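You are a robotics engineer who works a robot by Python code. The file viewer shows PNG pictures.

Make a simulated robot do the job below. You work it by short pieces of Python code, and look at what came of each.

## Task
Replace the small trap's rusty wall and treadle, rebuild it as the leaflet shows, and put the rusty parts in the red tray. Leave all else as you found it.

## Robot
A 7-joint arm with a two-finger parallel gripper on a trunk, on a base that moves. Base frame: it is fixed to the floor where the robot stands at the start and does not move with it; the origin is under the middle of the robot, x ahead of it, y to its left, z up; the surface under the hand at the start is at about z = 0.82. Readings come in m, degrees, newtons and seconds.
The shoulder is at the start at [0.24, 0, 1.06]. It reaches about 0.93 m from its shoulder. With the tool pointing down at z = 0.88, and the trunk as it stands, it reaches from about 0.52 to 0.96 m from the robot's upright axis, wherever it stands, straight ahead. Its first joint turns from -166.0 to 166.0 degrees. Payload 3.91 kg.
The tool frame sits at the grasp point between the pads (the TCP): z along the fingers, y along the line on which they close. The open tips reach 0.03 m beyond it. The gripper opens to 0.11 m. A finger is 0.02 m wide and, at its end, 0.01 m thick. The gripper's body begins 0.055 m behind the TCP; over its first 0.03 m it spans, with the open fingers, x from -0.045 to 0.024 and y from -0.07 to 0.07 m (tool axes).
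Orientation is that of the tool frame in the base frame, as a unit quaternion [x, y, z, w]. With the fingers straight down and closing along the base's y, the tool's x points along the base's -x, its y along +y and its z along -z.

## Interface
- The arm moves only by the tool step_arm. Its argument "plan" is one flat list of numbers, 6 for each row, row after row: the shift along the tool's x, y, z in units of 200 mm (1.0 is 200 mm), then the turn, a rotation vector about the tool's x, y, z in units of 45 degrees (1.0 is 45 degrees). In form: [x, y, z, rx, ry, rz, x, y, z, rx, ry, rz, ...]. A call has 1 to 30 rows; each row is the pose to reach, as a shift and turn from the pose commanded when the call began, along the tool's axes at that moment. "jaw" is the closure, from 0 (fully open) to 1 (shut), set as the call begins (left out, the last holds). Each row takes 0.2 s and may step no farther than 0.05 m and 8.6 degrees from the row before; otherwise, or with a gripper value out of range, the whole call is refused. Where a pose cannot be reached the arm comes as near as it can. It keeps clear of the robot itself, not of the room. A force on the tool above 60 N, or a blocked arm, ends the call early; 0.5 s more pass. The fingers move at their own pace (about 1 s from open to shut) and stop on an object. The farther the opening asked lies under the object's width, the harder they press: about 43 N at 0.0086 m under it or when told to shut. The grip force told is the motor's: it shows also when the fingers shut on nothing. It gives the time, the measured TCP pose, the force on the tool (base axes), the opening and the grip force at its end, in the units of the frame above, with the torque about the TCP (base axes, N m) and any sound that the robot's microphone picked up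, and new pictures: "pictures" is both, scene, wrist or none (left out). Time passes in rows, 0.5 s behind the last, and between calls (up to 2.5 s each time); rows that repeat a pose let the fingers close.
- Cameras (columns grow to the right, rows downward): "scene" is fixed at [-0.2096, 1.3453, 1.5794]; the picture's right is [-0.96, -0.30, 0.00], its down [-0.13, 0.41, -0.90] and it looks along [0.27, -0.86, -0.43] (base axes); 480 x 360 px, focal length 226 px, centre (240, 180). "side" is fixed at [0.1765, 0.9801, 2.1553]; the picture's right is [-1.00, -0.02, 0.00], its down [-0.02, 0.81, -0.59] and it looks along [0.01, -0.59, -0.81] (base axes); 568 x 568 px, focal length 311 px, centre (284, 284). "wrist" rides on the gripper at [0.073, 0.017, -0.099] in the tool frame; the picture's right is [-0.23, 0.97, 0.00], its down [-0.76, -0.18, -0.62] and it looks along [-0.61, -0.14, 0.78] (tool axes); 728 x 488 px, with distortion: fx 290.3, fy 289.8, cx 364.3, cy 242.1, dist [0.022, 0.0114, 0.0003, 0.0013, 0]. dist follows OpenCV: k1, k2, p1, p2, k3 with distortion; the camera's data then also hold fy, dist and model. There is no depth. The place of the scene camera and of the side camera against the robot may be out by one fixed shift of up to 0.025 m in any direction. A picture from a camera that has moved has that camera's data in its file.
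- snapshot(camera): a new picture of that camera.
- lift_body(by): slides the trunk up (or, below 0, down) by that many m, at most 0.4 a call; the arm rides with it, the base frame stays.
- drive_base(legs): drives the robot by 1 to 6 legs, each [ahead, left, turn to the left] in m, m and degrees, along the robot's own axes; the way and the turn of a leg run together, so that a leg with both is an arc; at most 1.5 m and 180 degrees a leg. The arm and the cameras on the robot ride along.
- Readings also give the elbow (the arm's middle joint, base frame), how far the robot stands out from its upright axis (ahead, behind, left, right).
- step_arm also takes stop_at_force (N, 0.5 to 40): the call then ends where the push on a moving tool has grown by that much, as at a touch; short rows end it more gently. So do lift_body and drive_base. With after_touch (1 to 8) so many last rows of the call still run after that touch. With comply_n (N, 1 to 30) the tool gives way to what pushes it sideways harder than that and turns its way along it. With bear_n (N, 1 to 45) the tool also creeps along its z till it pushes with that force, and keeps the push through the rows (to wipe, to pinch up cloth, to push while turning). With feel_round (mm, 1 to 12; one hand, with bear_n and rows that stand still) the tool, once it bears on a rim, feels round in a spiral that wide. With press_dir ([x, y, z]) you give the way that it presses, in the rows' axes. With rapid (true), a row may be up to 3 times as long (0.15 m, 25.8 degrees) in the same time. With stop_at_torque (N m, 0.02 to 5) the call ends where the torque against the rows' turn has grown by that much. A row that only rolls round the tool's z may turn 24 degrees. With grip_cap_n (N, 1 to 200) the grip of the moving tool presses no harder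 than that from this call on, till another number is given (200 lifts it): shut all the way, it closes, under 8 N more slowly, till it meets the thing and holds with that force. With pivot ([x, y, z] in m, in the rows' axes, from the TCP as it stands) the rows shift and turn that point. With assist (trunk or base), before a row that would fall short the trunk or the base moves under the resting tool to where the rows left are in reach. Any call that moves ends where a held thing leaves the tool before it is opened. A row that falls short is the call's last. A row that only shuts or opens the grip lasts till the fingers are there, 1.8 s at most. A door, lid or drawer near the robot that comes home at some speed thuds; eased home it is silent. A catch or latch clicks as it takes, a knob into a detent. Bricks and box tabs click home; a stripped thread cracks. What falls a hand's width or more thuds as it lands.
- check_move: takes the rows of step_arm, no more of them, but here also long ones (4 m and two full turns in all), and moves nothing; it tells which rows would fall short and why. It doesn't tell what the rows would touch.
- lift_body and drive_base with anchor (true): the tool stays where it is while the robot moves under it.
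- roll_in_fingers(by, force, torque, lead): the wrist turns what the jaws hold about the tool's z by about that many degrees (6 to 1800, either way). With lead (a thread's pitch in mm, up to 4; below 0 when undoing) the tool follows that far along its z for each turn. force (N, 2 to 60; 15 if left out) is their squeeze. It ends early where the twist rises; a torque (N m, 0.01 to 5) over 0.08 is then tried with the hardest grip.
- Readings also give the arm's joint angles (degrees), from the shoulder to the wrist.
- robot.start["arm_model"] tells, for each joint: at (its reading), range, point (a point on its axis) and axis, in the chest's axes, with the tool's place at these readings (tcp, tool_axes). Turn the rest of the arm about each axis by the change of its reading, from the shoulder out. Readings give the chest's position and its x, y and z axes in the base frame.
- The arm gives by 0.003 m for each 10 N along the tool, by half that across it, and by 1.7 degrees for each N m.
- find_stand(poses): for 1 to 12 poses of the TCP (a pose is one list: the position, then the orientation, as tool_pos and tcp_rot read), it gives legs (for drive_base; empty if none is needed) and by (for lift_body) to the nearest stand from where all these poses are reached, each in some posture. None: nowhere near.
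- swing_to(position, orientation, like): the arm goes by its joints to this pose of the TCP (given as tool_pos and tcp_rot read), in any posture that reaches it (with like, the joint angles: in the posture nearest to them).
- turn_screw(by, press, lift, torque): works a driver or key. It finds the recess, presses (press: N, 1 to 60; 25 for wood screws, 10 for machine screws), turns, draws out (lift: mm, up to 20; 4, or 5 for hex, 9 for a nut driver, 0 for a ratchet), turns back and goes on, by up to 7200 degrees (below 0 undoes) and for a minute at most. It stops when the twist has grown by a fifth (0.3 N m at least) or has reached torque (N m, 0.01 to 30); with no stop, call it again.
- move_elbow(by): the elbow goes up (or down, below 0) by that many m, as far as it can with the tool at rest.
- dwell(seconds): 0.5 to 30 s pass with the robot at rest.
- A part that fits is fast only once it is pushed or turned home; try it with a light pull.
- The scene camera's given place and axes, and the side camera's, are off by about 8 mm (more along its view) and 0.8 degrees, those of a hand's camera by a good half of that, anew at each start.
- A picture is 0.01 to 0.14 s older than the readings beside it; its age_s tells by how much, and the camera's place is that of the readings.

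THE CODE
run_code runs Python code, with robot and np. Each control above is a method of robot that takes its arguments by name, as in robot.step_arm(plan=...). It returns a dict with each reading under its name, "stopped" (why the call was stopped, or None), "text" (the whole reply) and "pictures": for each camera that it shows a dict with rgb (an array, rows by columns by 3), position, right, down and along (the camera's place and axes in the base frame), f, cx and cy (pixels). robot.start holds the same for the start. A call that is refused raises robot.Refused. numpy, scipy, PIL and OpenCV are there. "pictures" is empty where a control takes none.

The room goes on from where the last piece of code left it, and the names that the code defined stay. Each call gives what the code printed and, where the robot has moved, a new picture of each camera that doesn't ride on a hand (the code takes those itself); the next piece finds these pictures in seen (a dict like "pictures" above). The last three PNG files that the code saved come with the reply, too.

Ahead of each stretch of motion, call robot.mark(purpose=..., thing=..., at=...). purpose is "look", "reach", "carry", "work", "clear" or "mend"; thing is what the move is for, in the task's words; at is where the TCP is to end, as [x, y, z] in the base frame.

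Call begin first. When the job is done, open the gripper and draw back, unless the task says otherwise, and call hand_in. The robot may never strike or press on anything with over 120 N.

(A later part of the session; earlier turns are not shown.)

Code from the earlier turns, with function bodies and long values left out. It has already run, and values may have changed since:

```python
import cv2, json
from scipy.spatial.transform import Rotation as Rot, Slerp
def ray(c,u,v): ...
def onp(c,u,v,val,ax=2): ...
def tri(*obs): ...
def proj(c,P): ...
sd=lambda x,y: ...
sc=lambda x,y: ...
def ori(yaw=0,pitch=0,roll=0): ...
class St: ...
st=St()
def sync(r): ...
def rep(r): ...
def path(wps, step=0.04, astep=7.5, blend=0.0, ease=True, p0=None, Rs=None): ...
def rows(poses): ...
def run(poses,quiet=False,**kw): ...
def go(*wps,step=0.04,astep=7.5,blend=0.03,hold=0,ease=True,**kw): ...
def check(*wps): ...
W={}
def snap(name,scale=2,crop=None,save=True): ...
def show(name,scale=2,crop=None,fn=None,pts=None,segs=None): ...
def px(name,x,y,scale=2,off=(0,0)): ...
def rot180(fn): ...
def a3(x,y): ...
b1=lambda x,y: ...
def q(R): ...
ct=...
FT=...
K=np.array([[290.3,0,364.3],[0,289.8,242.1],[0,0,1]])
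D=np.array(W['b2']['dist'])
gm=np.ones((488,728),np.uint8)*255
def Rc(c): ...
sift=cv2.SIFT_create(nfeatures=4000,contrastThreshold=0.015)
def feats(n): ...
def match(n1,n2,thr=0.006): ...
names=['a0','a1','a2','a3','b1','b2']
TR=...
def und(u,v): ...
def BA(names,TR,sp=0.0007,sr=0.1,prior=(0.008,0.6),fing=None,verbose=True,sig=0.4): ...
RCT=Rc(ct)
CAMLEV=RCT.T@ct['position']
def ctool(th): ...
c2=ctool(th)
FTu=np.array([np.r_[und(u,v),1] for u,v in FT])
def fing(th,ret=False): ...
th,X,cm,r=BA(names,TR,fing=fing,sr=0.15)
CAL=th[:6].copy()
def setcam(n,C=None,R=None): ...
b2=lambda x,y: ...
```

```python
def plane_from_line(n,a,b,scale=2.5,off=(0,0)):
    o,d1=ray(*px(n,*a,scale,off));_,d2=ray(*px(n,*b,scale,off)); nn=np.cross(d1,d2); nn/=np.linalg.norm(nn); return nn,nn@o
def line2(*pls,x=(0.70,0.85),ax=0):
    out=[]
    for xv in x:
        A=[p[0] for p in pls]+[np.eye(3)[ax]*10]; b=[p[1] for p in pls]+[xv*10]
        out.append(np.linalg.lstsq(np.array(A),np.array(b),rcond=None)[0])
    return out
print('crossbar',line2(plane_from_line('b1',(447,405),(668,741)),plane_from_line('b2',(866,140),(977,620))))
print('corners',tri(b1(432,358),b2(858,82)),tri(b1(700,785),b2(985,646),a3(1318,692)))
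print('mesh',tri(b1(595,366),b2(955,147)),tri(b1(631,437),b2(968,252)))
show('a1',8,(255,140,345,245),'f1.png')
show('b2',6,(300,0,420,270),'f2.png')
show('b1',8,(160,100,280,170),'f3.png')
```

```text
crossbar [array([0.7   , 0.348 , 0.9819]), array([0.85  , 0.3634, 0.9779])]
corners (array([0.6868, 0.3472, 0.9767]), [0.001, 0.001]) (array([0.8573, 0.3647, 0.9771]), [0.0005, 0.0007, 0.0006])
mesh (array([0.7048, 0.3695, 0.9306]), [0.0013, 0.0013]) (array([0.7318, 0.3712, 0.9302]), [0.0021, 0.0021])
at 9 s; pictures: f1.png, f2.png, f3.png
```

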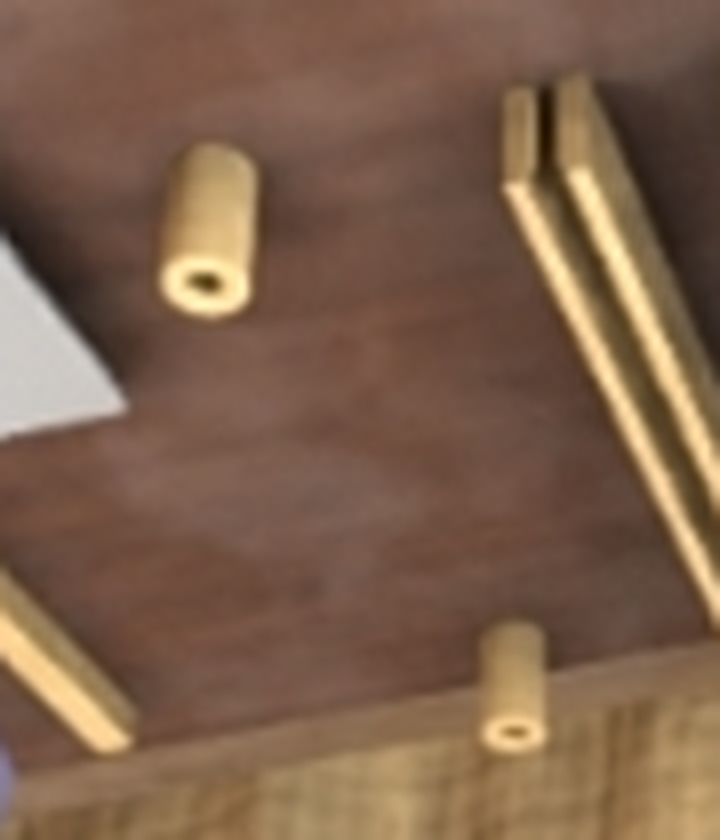

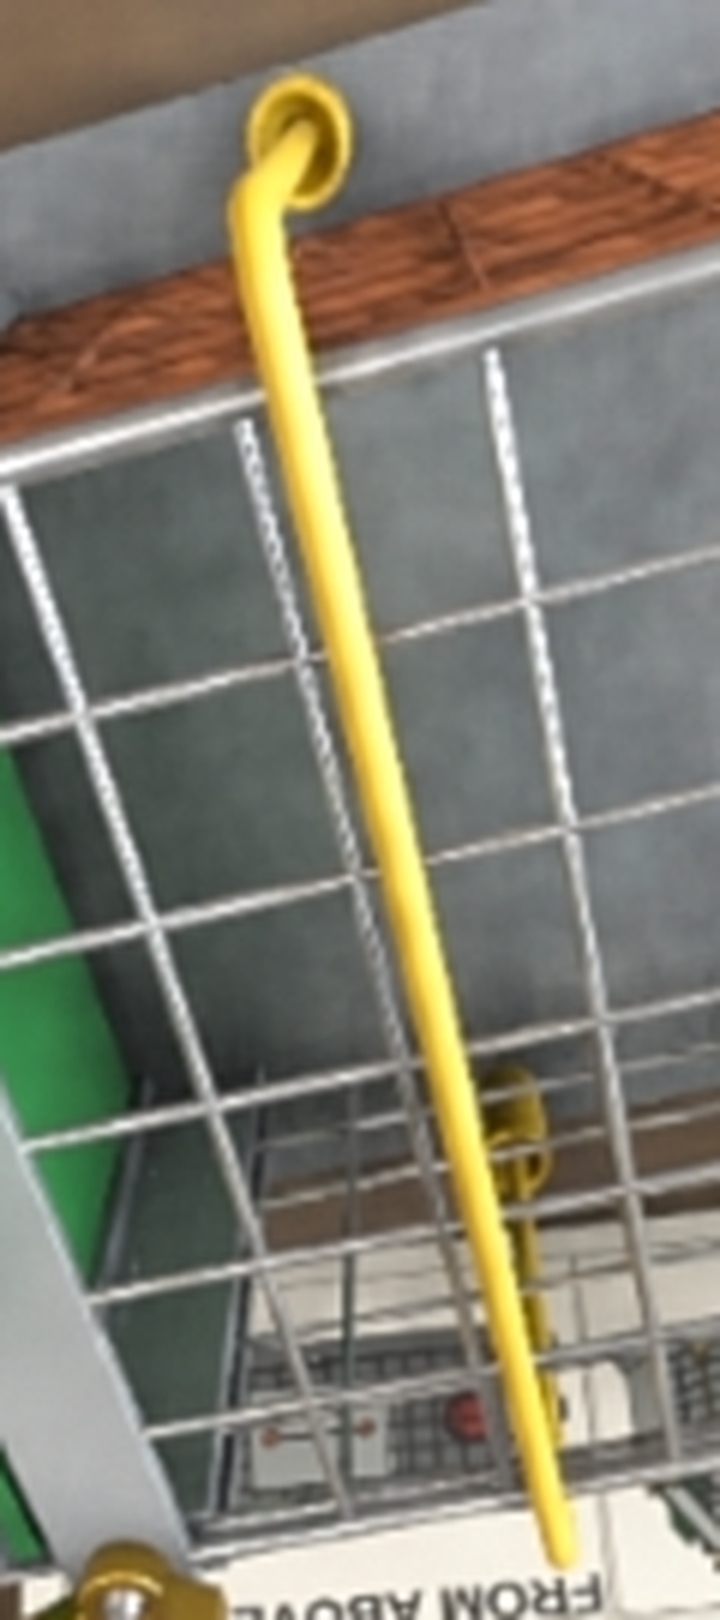

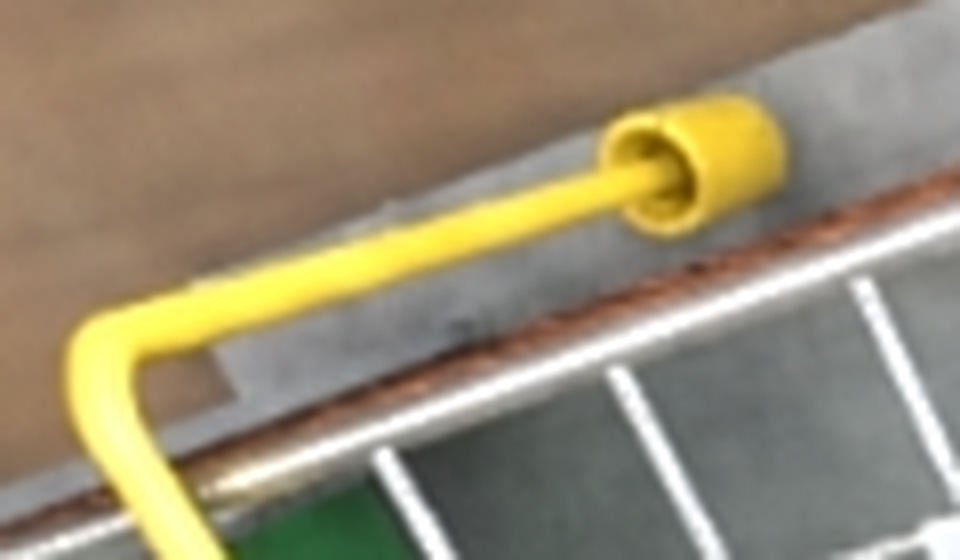

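```python
print('mesh',tri(b1(519,393),b2(955,147)),tri(b1(595,366),b2(1062,115)),tri(b1(631,437),b2(1070,214)))
def snap(name,scale=2,crop=None,save=True):
    c=dict(robot.snapshot(camera='wrist')['pictures']['wrist']); W[name]=c
    c['tcp']=np.array(st.r['tool_pos']); c['q']=np.array(st.r['tcp_rot']); c['cmd']=(st.p.copy(),st.R); c['open']=st.r['opening']
    setcam(name)
    if save: show(name,scale,crop)
    return c
def J(w): return float(np.clip(1-w/0.11,0,1))
YAW=5.95
ex=np.array([np.cos(np.radians(YAW)),np.sin(np.radians(YAW)),0]); ey=np.array([-ex[1],ex[0],0]); ez=np.array([0,0,1.])
g=np.array([0.6869,0.3467,0])+ex*0.062; print(g)
robot.mark(purpose='reach',thing='yellow bail',at=[g[0],g[1],1.007])
go((g+ez*1.026,ori(YAW)),jaw=J(0.024),step=0.02)
snap('b3',2.5)
```

```text
mesh (array([0.7011, 0.3673, 0.977 ]), [0.0007, 0.0007]) (array([0.6986, 0.392 , 0.9754]), [0.0008, 0.0008]) (array([0.7194, 0.3941, 0.9758]), [0.0015, 0.0015])
[0.7486 0.3531 0.    ]
t 10.7 pos [0.7499, 0.3528, 1.0268] ypr [ 6.2 -0.  -0.2] F [-0.1, 0.4, 0.0] T [0.03, -0.03, 0.02] open 0.0241 grip 0.1 stopped None
   joints [51.5, 102.5, -69.8, 119.4, -68.9, 100.9, -113.9] elbow [0.6117, 0.0253, 1.1543] base [0.1269, 0.2772, 0.1] chest z 1.0602
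   >> joints allow a turn about the tool's z of: [290.0, -60.0]
at 11 s; pictures: scene, side, b3.png
```

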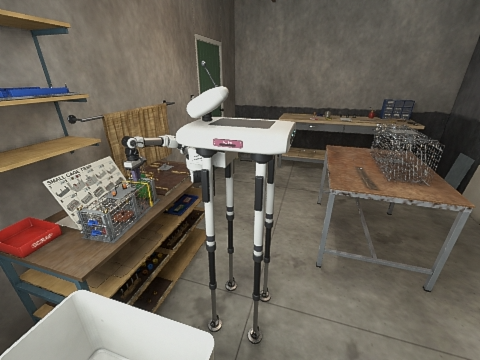

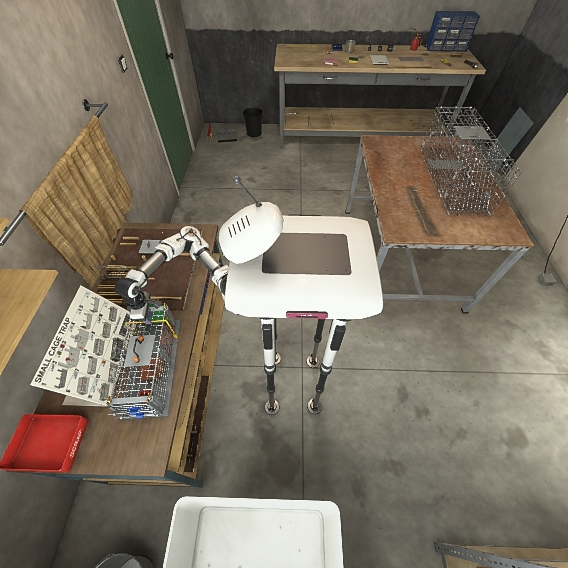

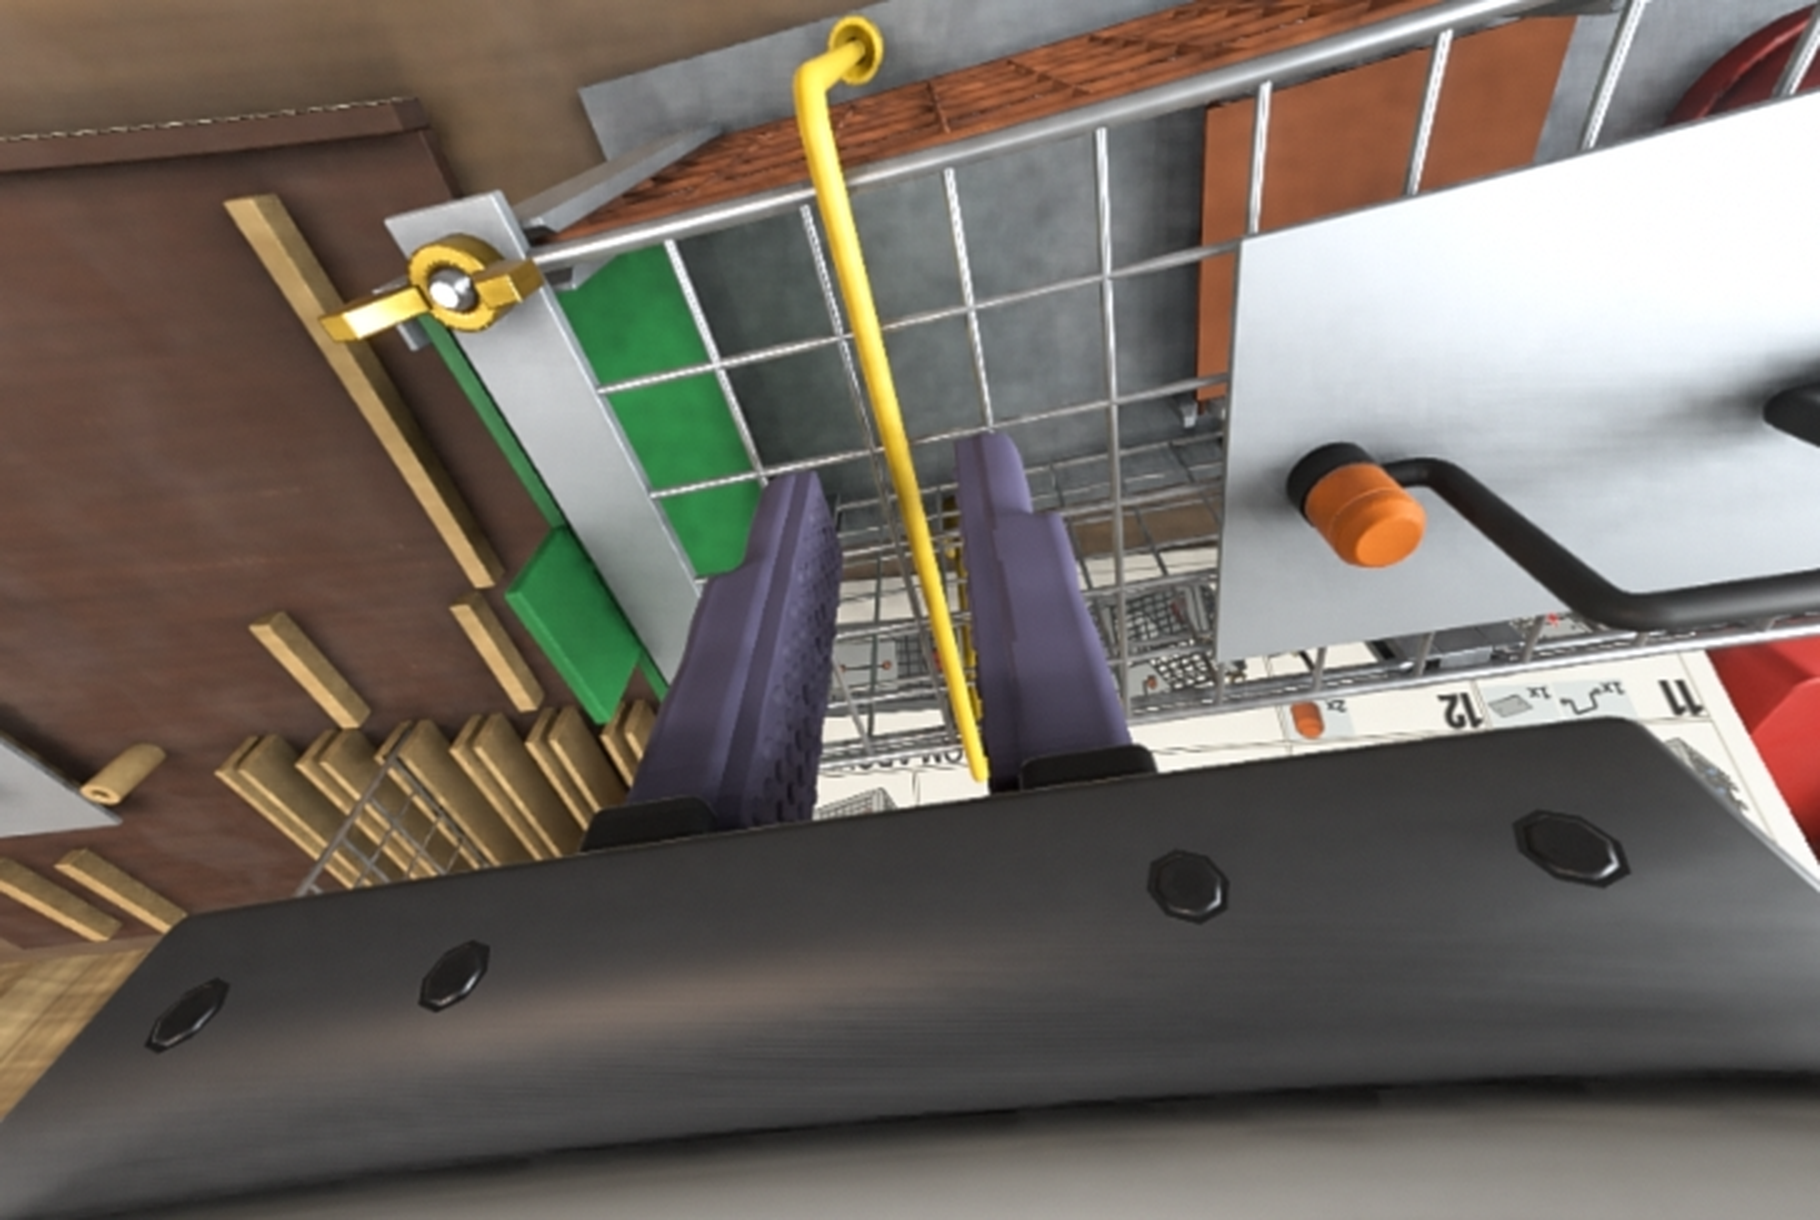

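```python
b3=lambda x,y:px('b3',x,y,2.5)
CT=ctool(np.r_[CAL]); 
def tpx(x,y,val,ax=2,scale=2.5,off=(0,0)): return onp(CT,off[0]+(x+.5)/scale-.5,off[1]+(y+.5)/scale-.5,val,ax)
print(tpx(822,140,0.046),tpx(976,770,0.046), tpx(856,50,0.176))
print('nut1',tri(b1(248,484),b2(602,243),b3(452,291)))
print('crossbar',line2(plane_from_line('b1',(447,405),(668,741)),plane_from_line('b2',(866,140),(977,620)),plane_from_line('b3',(820,140),(972,750))))
r=go((g+ez*1.012,None),(g+ez*0.999,None),step=0.003,ease=False,stop_at_force=3)
snap('b4',2.5)
```

```text
[0.0549 0.0008 0.046 ] [-0.1047 -0.0009  0.046 ] [0.0624 0.0013 0.176 ]
nut1 (array([0.7079, 0.2837, 0.9896]), [0.0012, 0.0008, 0.0007])
crossbar [array([0.7   , 0.3476, 0.9815]), array([0.85  , 0.3626, 0.977 ])]
END OFF by 0.0076
t 12.9 pos [0.7491, 0.3529, 1.0066] ypr [ 6.2 -0.  -0.2] F [-0.1, -1.3, 0.8] T [-0.01, -0.01, 0.0] open 0.0241 grip 0.0 stopped stopped in row 9: the force on the tool changed by as much as was asked; the commanded pose now lies on the row's line, as far along as the tool got
   joints [51.7, 101.1, -71.9, 120.8, -71.0, 99.5, -113.5] elbow [0.6138, 0.025, 1.1448] base [0.1269, 0.2772, 0.1] chest z 1.0601
   >> joints allow a turn about the tool's z of: [290.0, -60.0]
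   >> stopped in row 9: the force on the tool changed by as much as was asked; the commanded pose now lies on the row's line, as far along as the tool got
at 13 s; pictures: scene, side, b4.png
```

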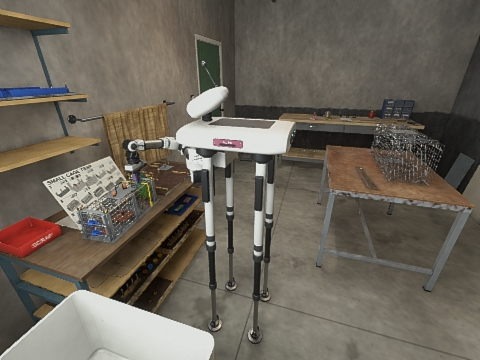

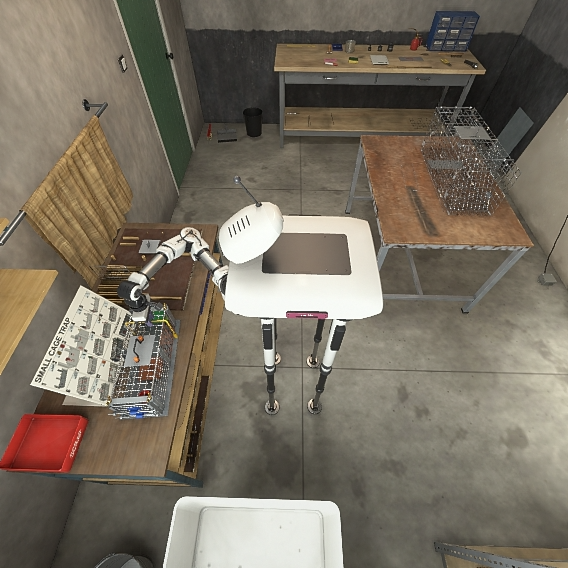

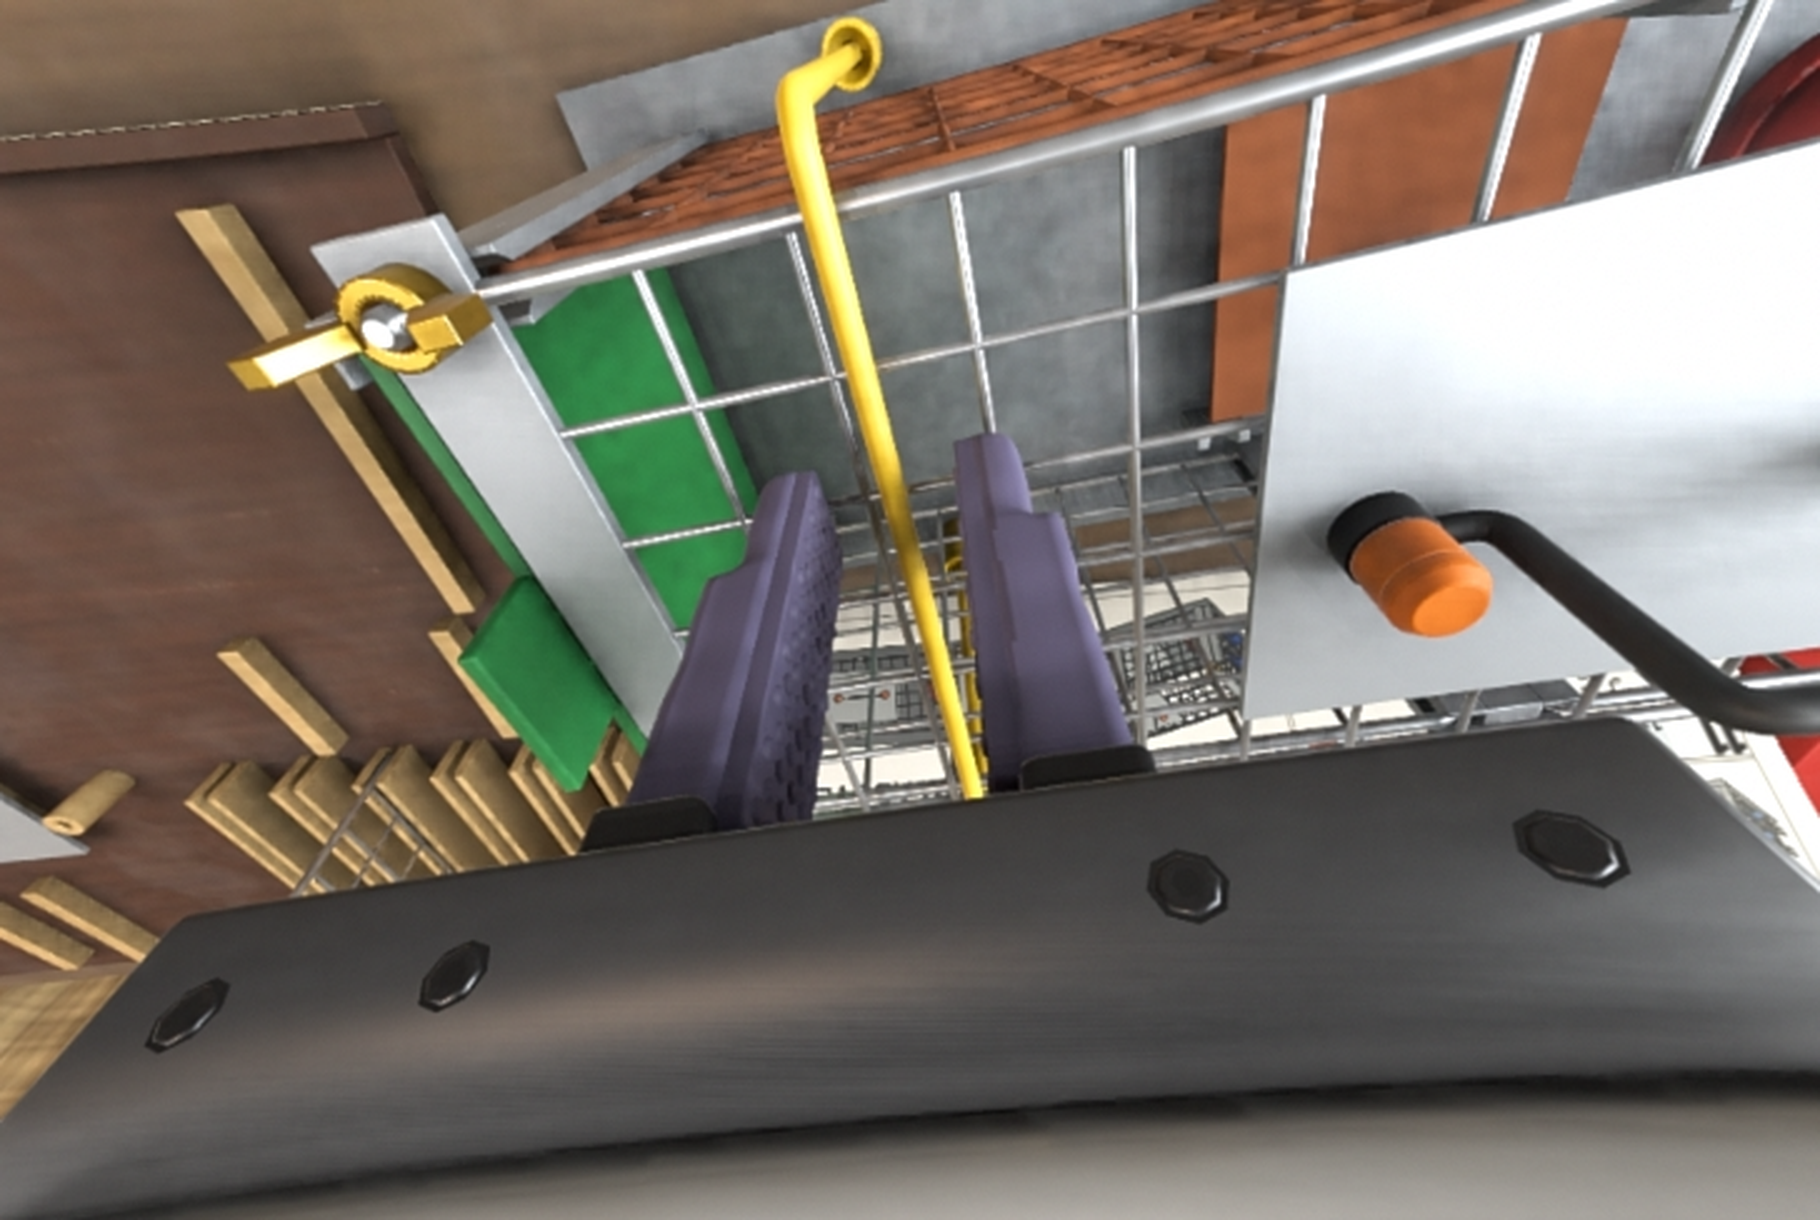

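```python
print([tpx(*a,0.03) for a in [(638,272),(793,233),(955,192),(1128,148),(1317,96)]])
print([tpx(*a,0.051) for a in [(671,242),(806,207),(950,169),(1101,128),(1266,84)]])
BAIL_P=st.p.copy(); BAIL_R=st.R
print(st.p)
def grip(w,n=3,**kw):
    return run([(st.p.copy(),st.R)]*n,jaw=(1.0 if w<=0 else J(w)),**kw)
robot.mark(purpose='work',thing='yellow bail',at=[g[0],g[1],1.04])
r=grip(0,n=2)
snap('b5',2.5)
```

```text
[array([ 0.046, -0.03 ,  0.03 ]), array([ 0.0461, -0.005 ,  0.03  ]), array([0.046 , 0.0197, 0.03  ]), array([0.0458, 0.0442, 0.03  ]), array([0.0459, 0.0688, 0.03  ])]
[array([ 0.0458, -0.0303,  0.051 ]), array([ 0.0459, -0.0053,  0.051 ]), array([0.046 , 0.0199, 0.051 ]), array([0.046 , 0.0448, 0.051 ]), array([0.0457, 0.07  , 0.051 ])]
[0.7491 0.3529 1.0066]
t 13.8 pos [0.749, 0.3534, 1.0066] ypr [ 6.2 -0.   0. ] F [-0.3, 2.0, 0.5] T [0.0, 0.0, -0.07] open 0.0033 grip 43.1 stopped None
   joints [51.7, 101.1, -71.9, 120.8, -71.0, 99.5, -113.4] elbow [0.6138, 0.025, 1.1448] base [0.1269, 0.2772, 0.1] chest z 1.0602
   >> mean force: [0.11, 0.74, 0.11]
   >> joints allow a turn about the tool's z of: [290.0, -60.0]
at 14 s; pictures: scene, side, b5.png
```

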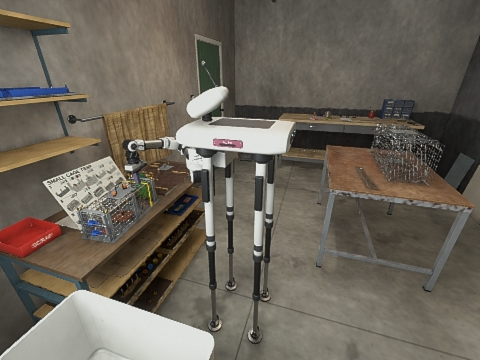

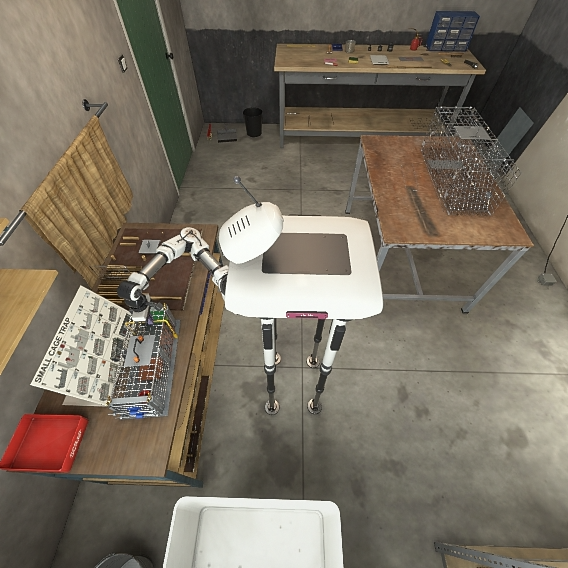

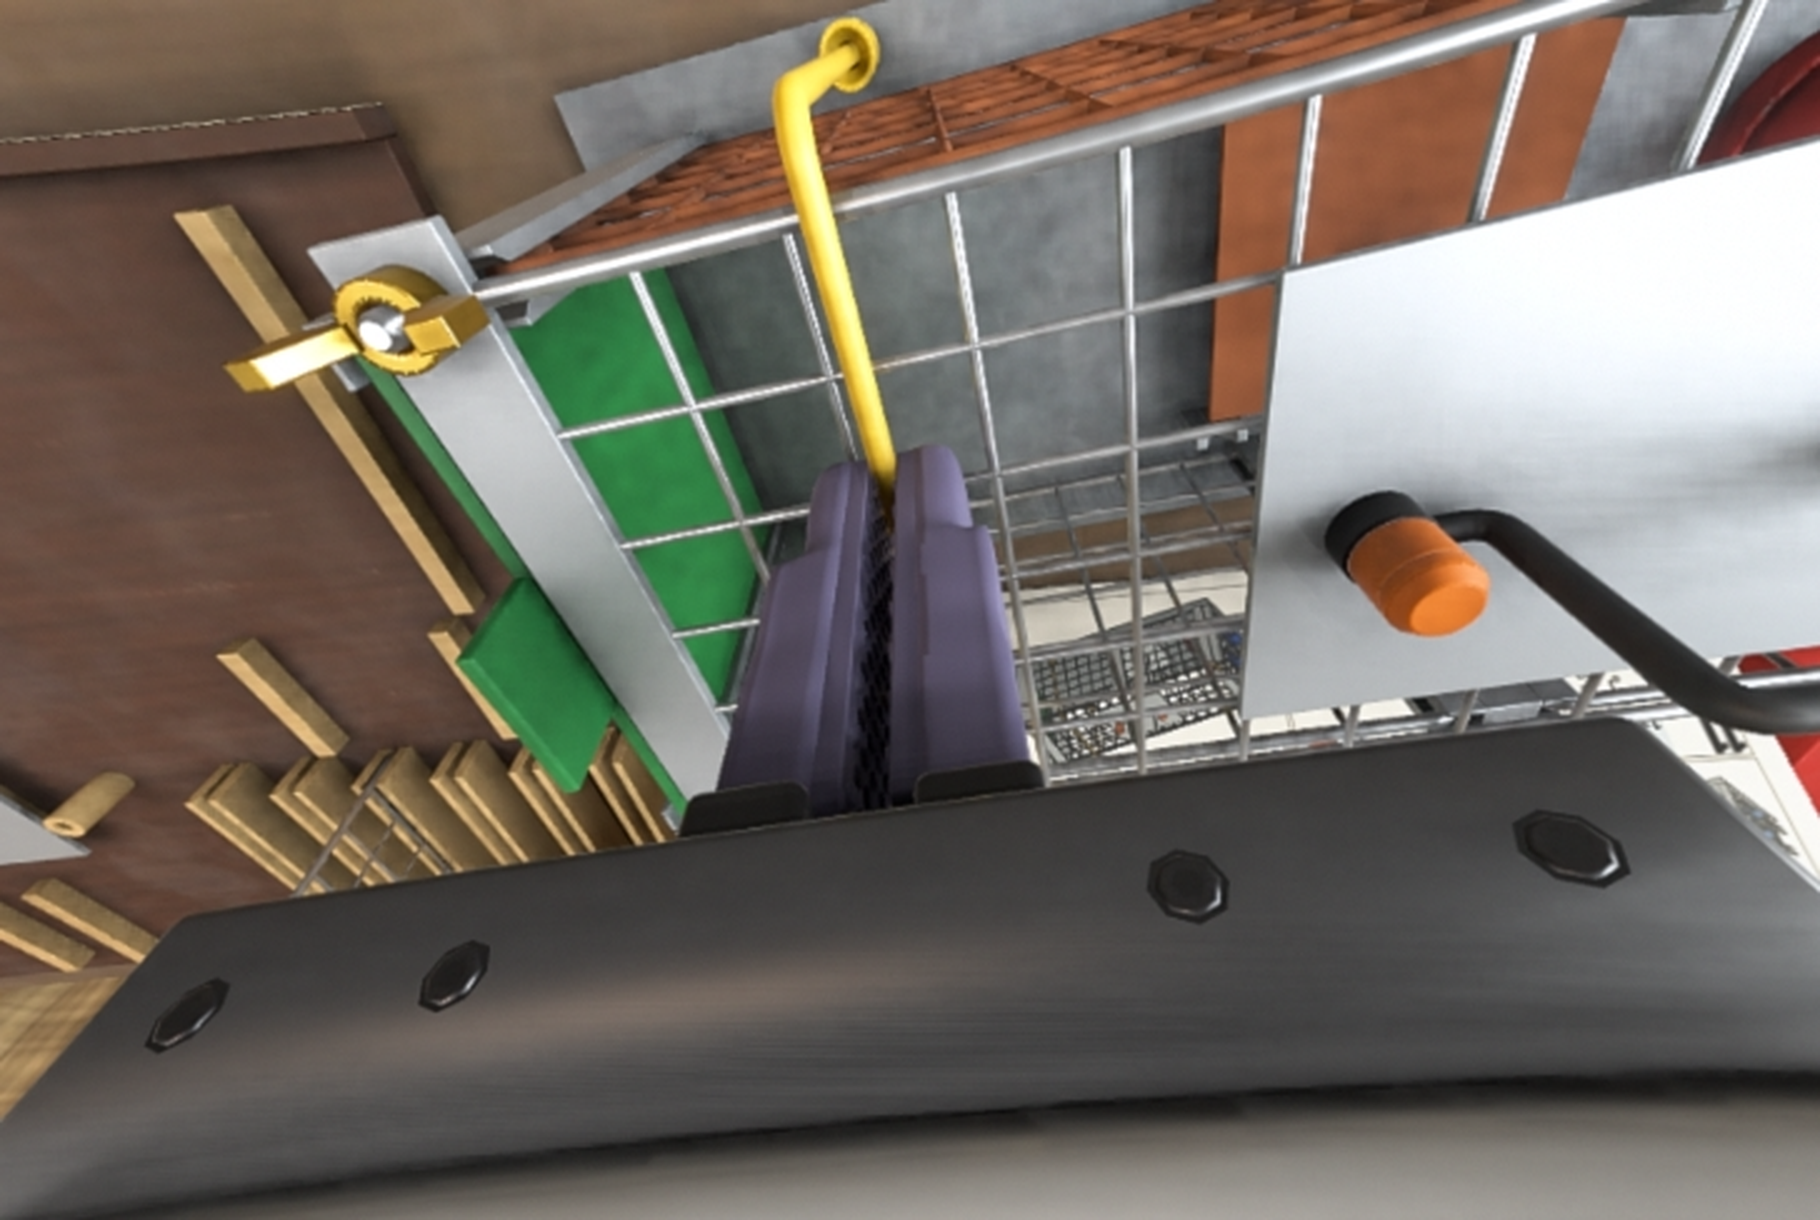

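```python
r=go((st.p+ez*0.04,None),step=0.006,ease=False,stop_at_force=12)
snap('b6',2.5)
```

```text
t 15.9 pos [0.7491, 0.352, 1.046] ypr [ 6.2 -0.2 -0.1] F [-0.6, 0.2, -0.8] T [0.01, 0.0, 0.02] open 0.0033 grip 43.5 stopped None
   joints [52.5, 106.7, -69.2, 117.7, -65.2, 99.7, -115.5] elbow [0.5983, 0.0317, 1.1765] base [0.1269, 0.2772, 0.1] chest z 1.0597
   >> joints allow a turn about the tool's z of: [290.0, -60.0]
   >> heard: pop
at 16 s; pictures: scene, side, b6.png
```

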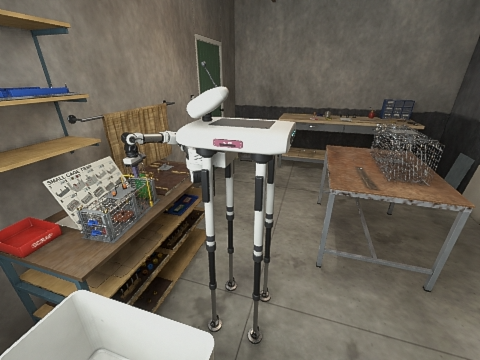

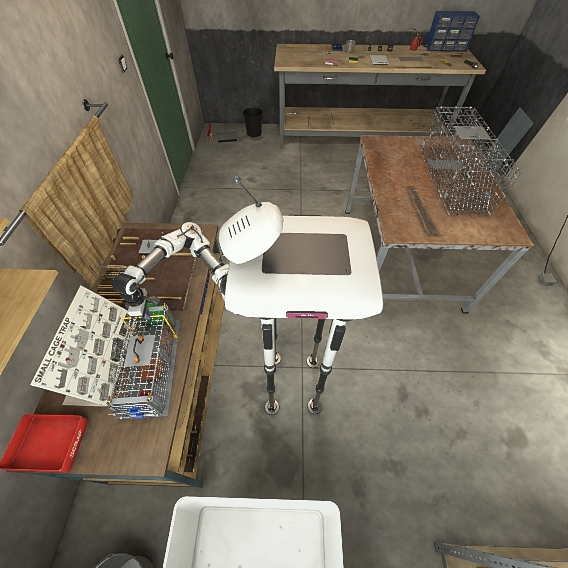

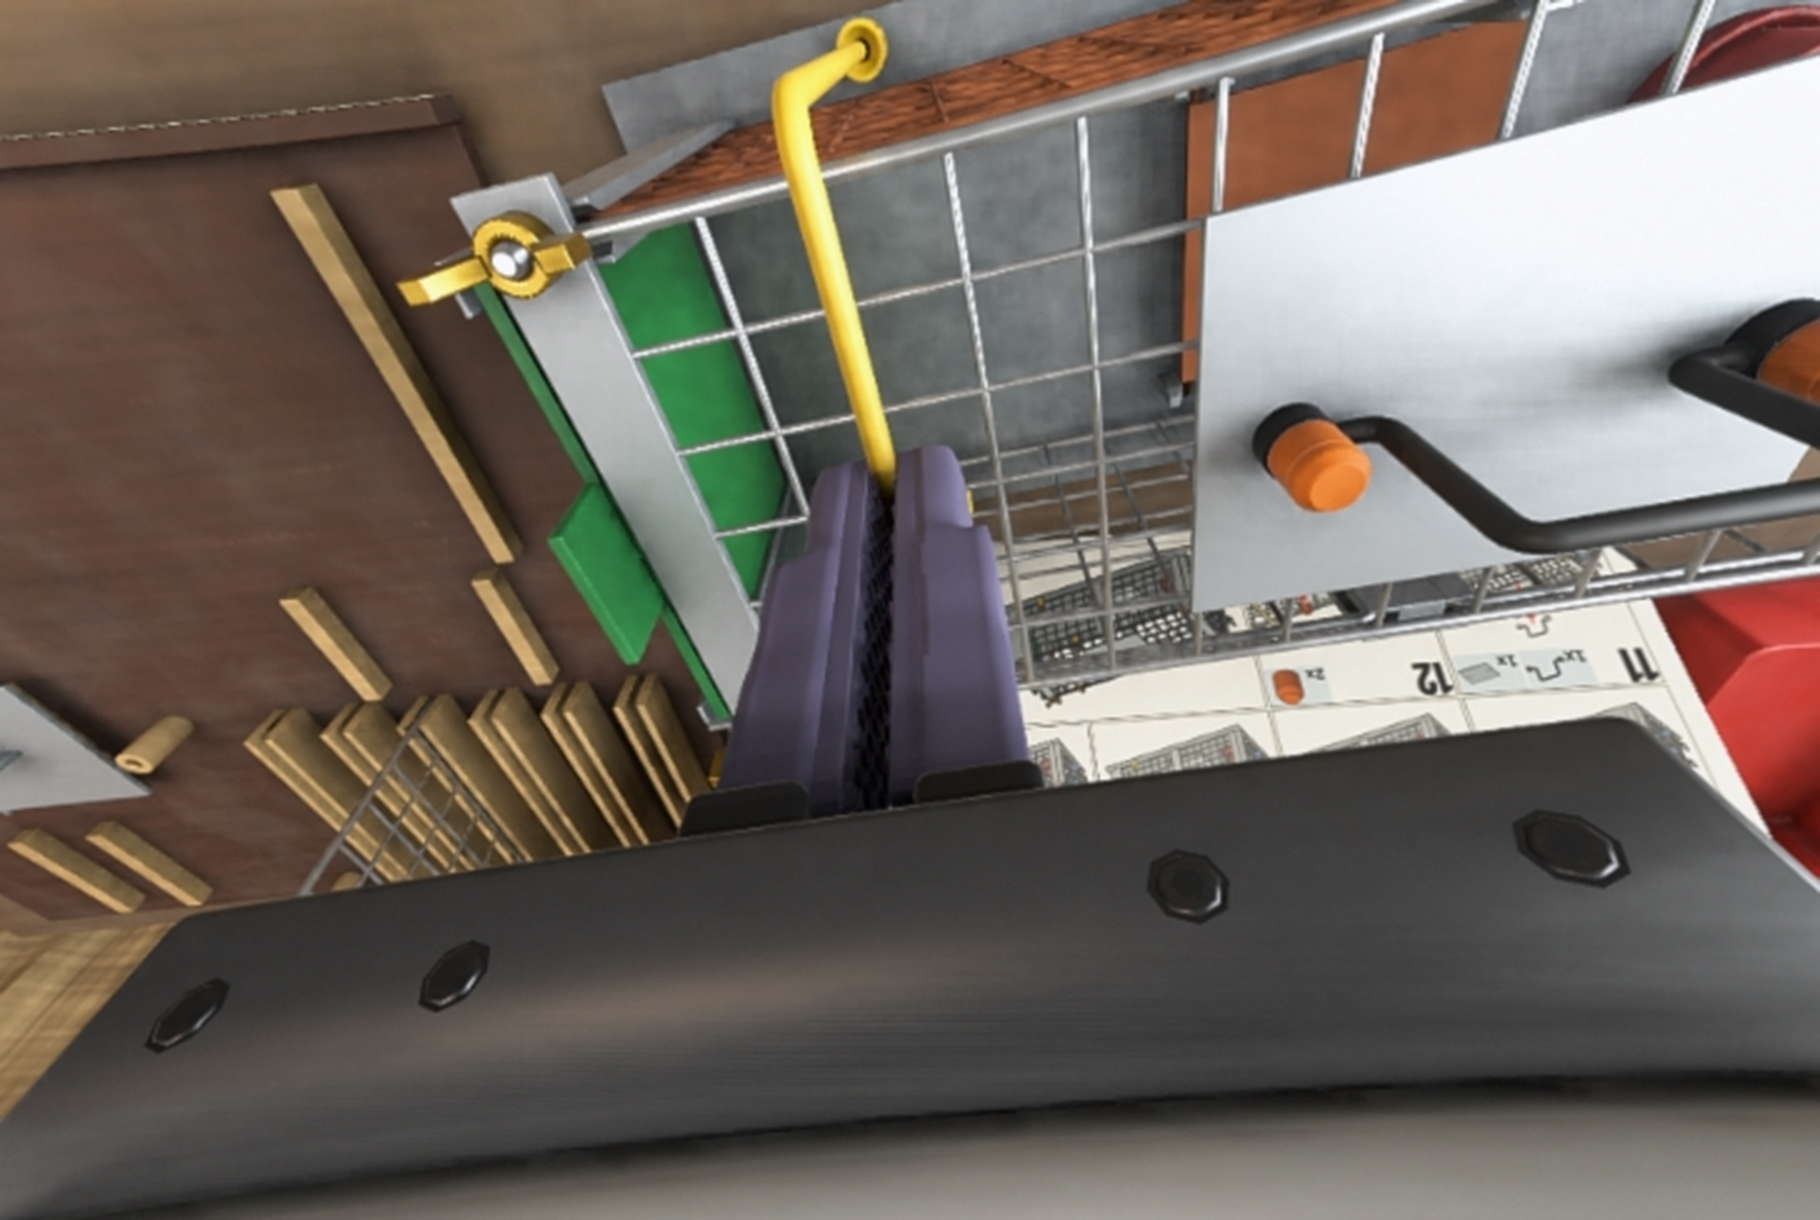

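```python
sh=np.array([0.09,-0.17,0])
for n,p,R in [('tubes',[1.03,-0.113,1.01],ori(0)),('tubes hi',[1.03,-0.113,1.12],ori(0)),('nut1',[0.708,0.284,1.02],ori(-84)),('nut3',[0.81,0.70,1.02],ori(-84)),('roofrest',[0.78,-0.03,0.89],ori(-90)),('wall up',[0.70,0.37,1.17],ori(-84)),('treadle',[0.98,-0.22,0.87],ori(-90)),('tr in',[0.76,0.52,0.88],ori(-84))]:
    print(n,end=': '); check((np.array(p)-sh,R))
robot.mark(purpose='carry',thing='yellow bail',at=[0.75,0.353,1.20])
r=go(([st.p[0],st.p[1],1.20],None),step=0.03)
```

```text
tubes: every row is in reach
tubes hi: every row is in reach
nut1: every row is in reach
nut3: every row is in reach
roofrest: every row is in reach
wall up: every row is in reach
treadle: every row is in reach
tr in: every row is in reach
t 17.8 pos [0.7508, 0.3523, 1.2004] ypr [ 6.2 -0.2 -0.1] F [-0.6, 0.5, -0.9] T [-0.01, 0.01, -0.02] open 0.0033 grip 42.5 stopped None
   joints [48.9, 117.6, -57.8, 99.7, -54.4, 112.9, -119.6] elbow [0.5927, 0.0653, 1.2476] base [0.1269, 0.2772, 0.1] chest z 1.0639
   >> joints allow a turn about the tool's z of: [290.0, -50.0]
at 18 s; pictures: scene, side
```

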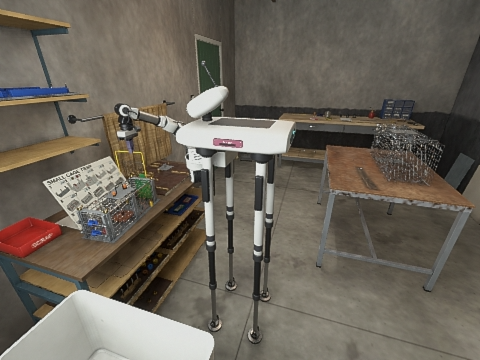

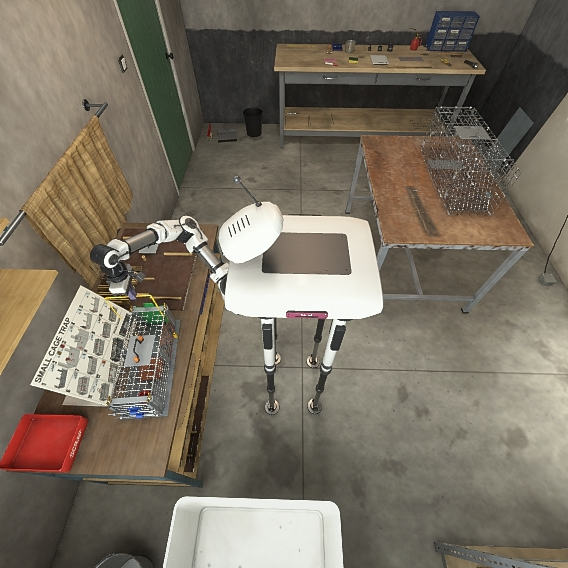

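```python
robot.mark(purpose='carry',thing='yellow bail',at=[1.028,-0.113,1.01])
snap('c0',save=False)
r=robot.drive_base(legs=[[0.09,-0.17,0]]); sync(r); rep(r)
snap('c1',save=False)
r=go(([0.95,-0.02,1.195],ori(2)),([1.0,-0.068,1.085],ori(0)),blend=0.05)
snap('c2',2.5)
```

```text
t 19.6 pos [0.8398, 0.1768, 1.2] ypr [ 5.7 -0.1  0. ] F [0.1, 0.1, -1.6] T [0.02, 0.0, -0.02] open 0.0033 grip 43.1 stopped None
   joints [48.9, 117.6, -57.8, 99.7, -54.3, 112.9, -119.6] elbow [0.6858, -0.1108, 1.2468] base [0.216, 0.1088, -0.1] chest z 1.0636
t 22.4 pos [0.9991, -0.0675, 1.0848] ypr [ 0.  -0.1  0. ] F [0.2, -0.5, -0.7] T [-0.03, 0.06, -0.01] open 0.0033 grip 43.3 stopped None
   joints [56.9, 106.4, -75.6, 74.6, -77.3, 107.9, -158.4] elbow [0.6705, -0.1607, 1.172] base [0.2133, 0.1093, -0.3] chest z 1.063
   >> joints allow a turn about the tool's z of: [330.0, -10.0]
at 22 s; pictures: scene, side, c2.png
```

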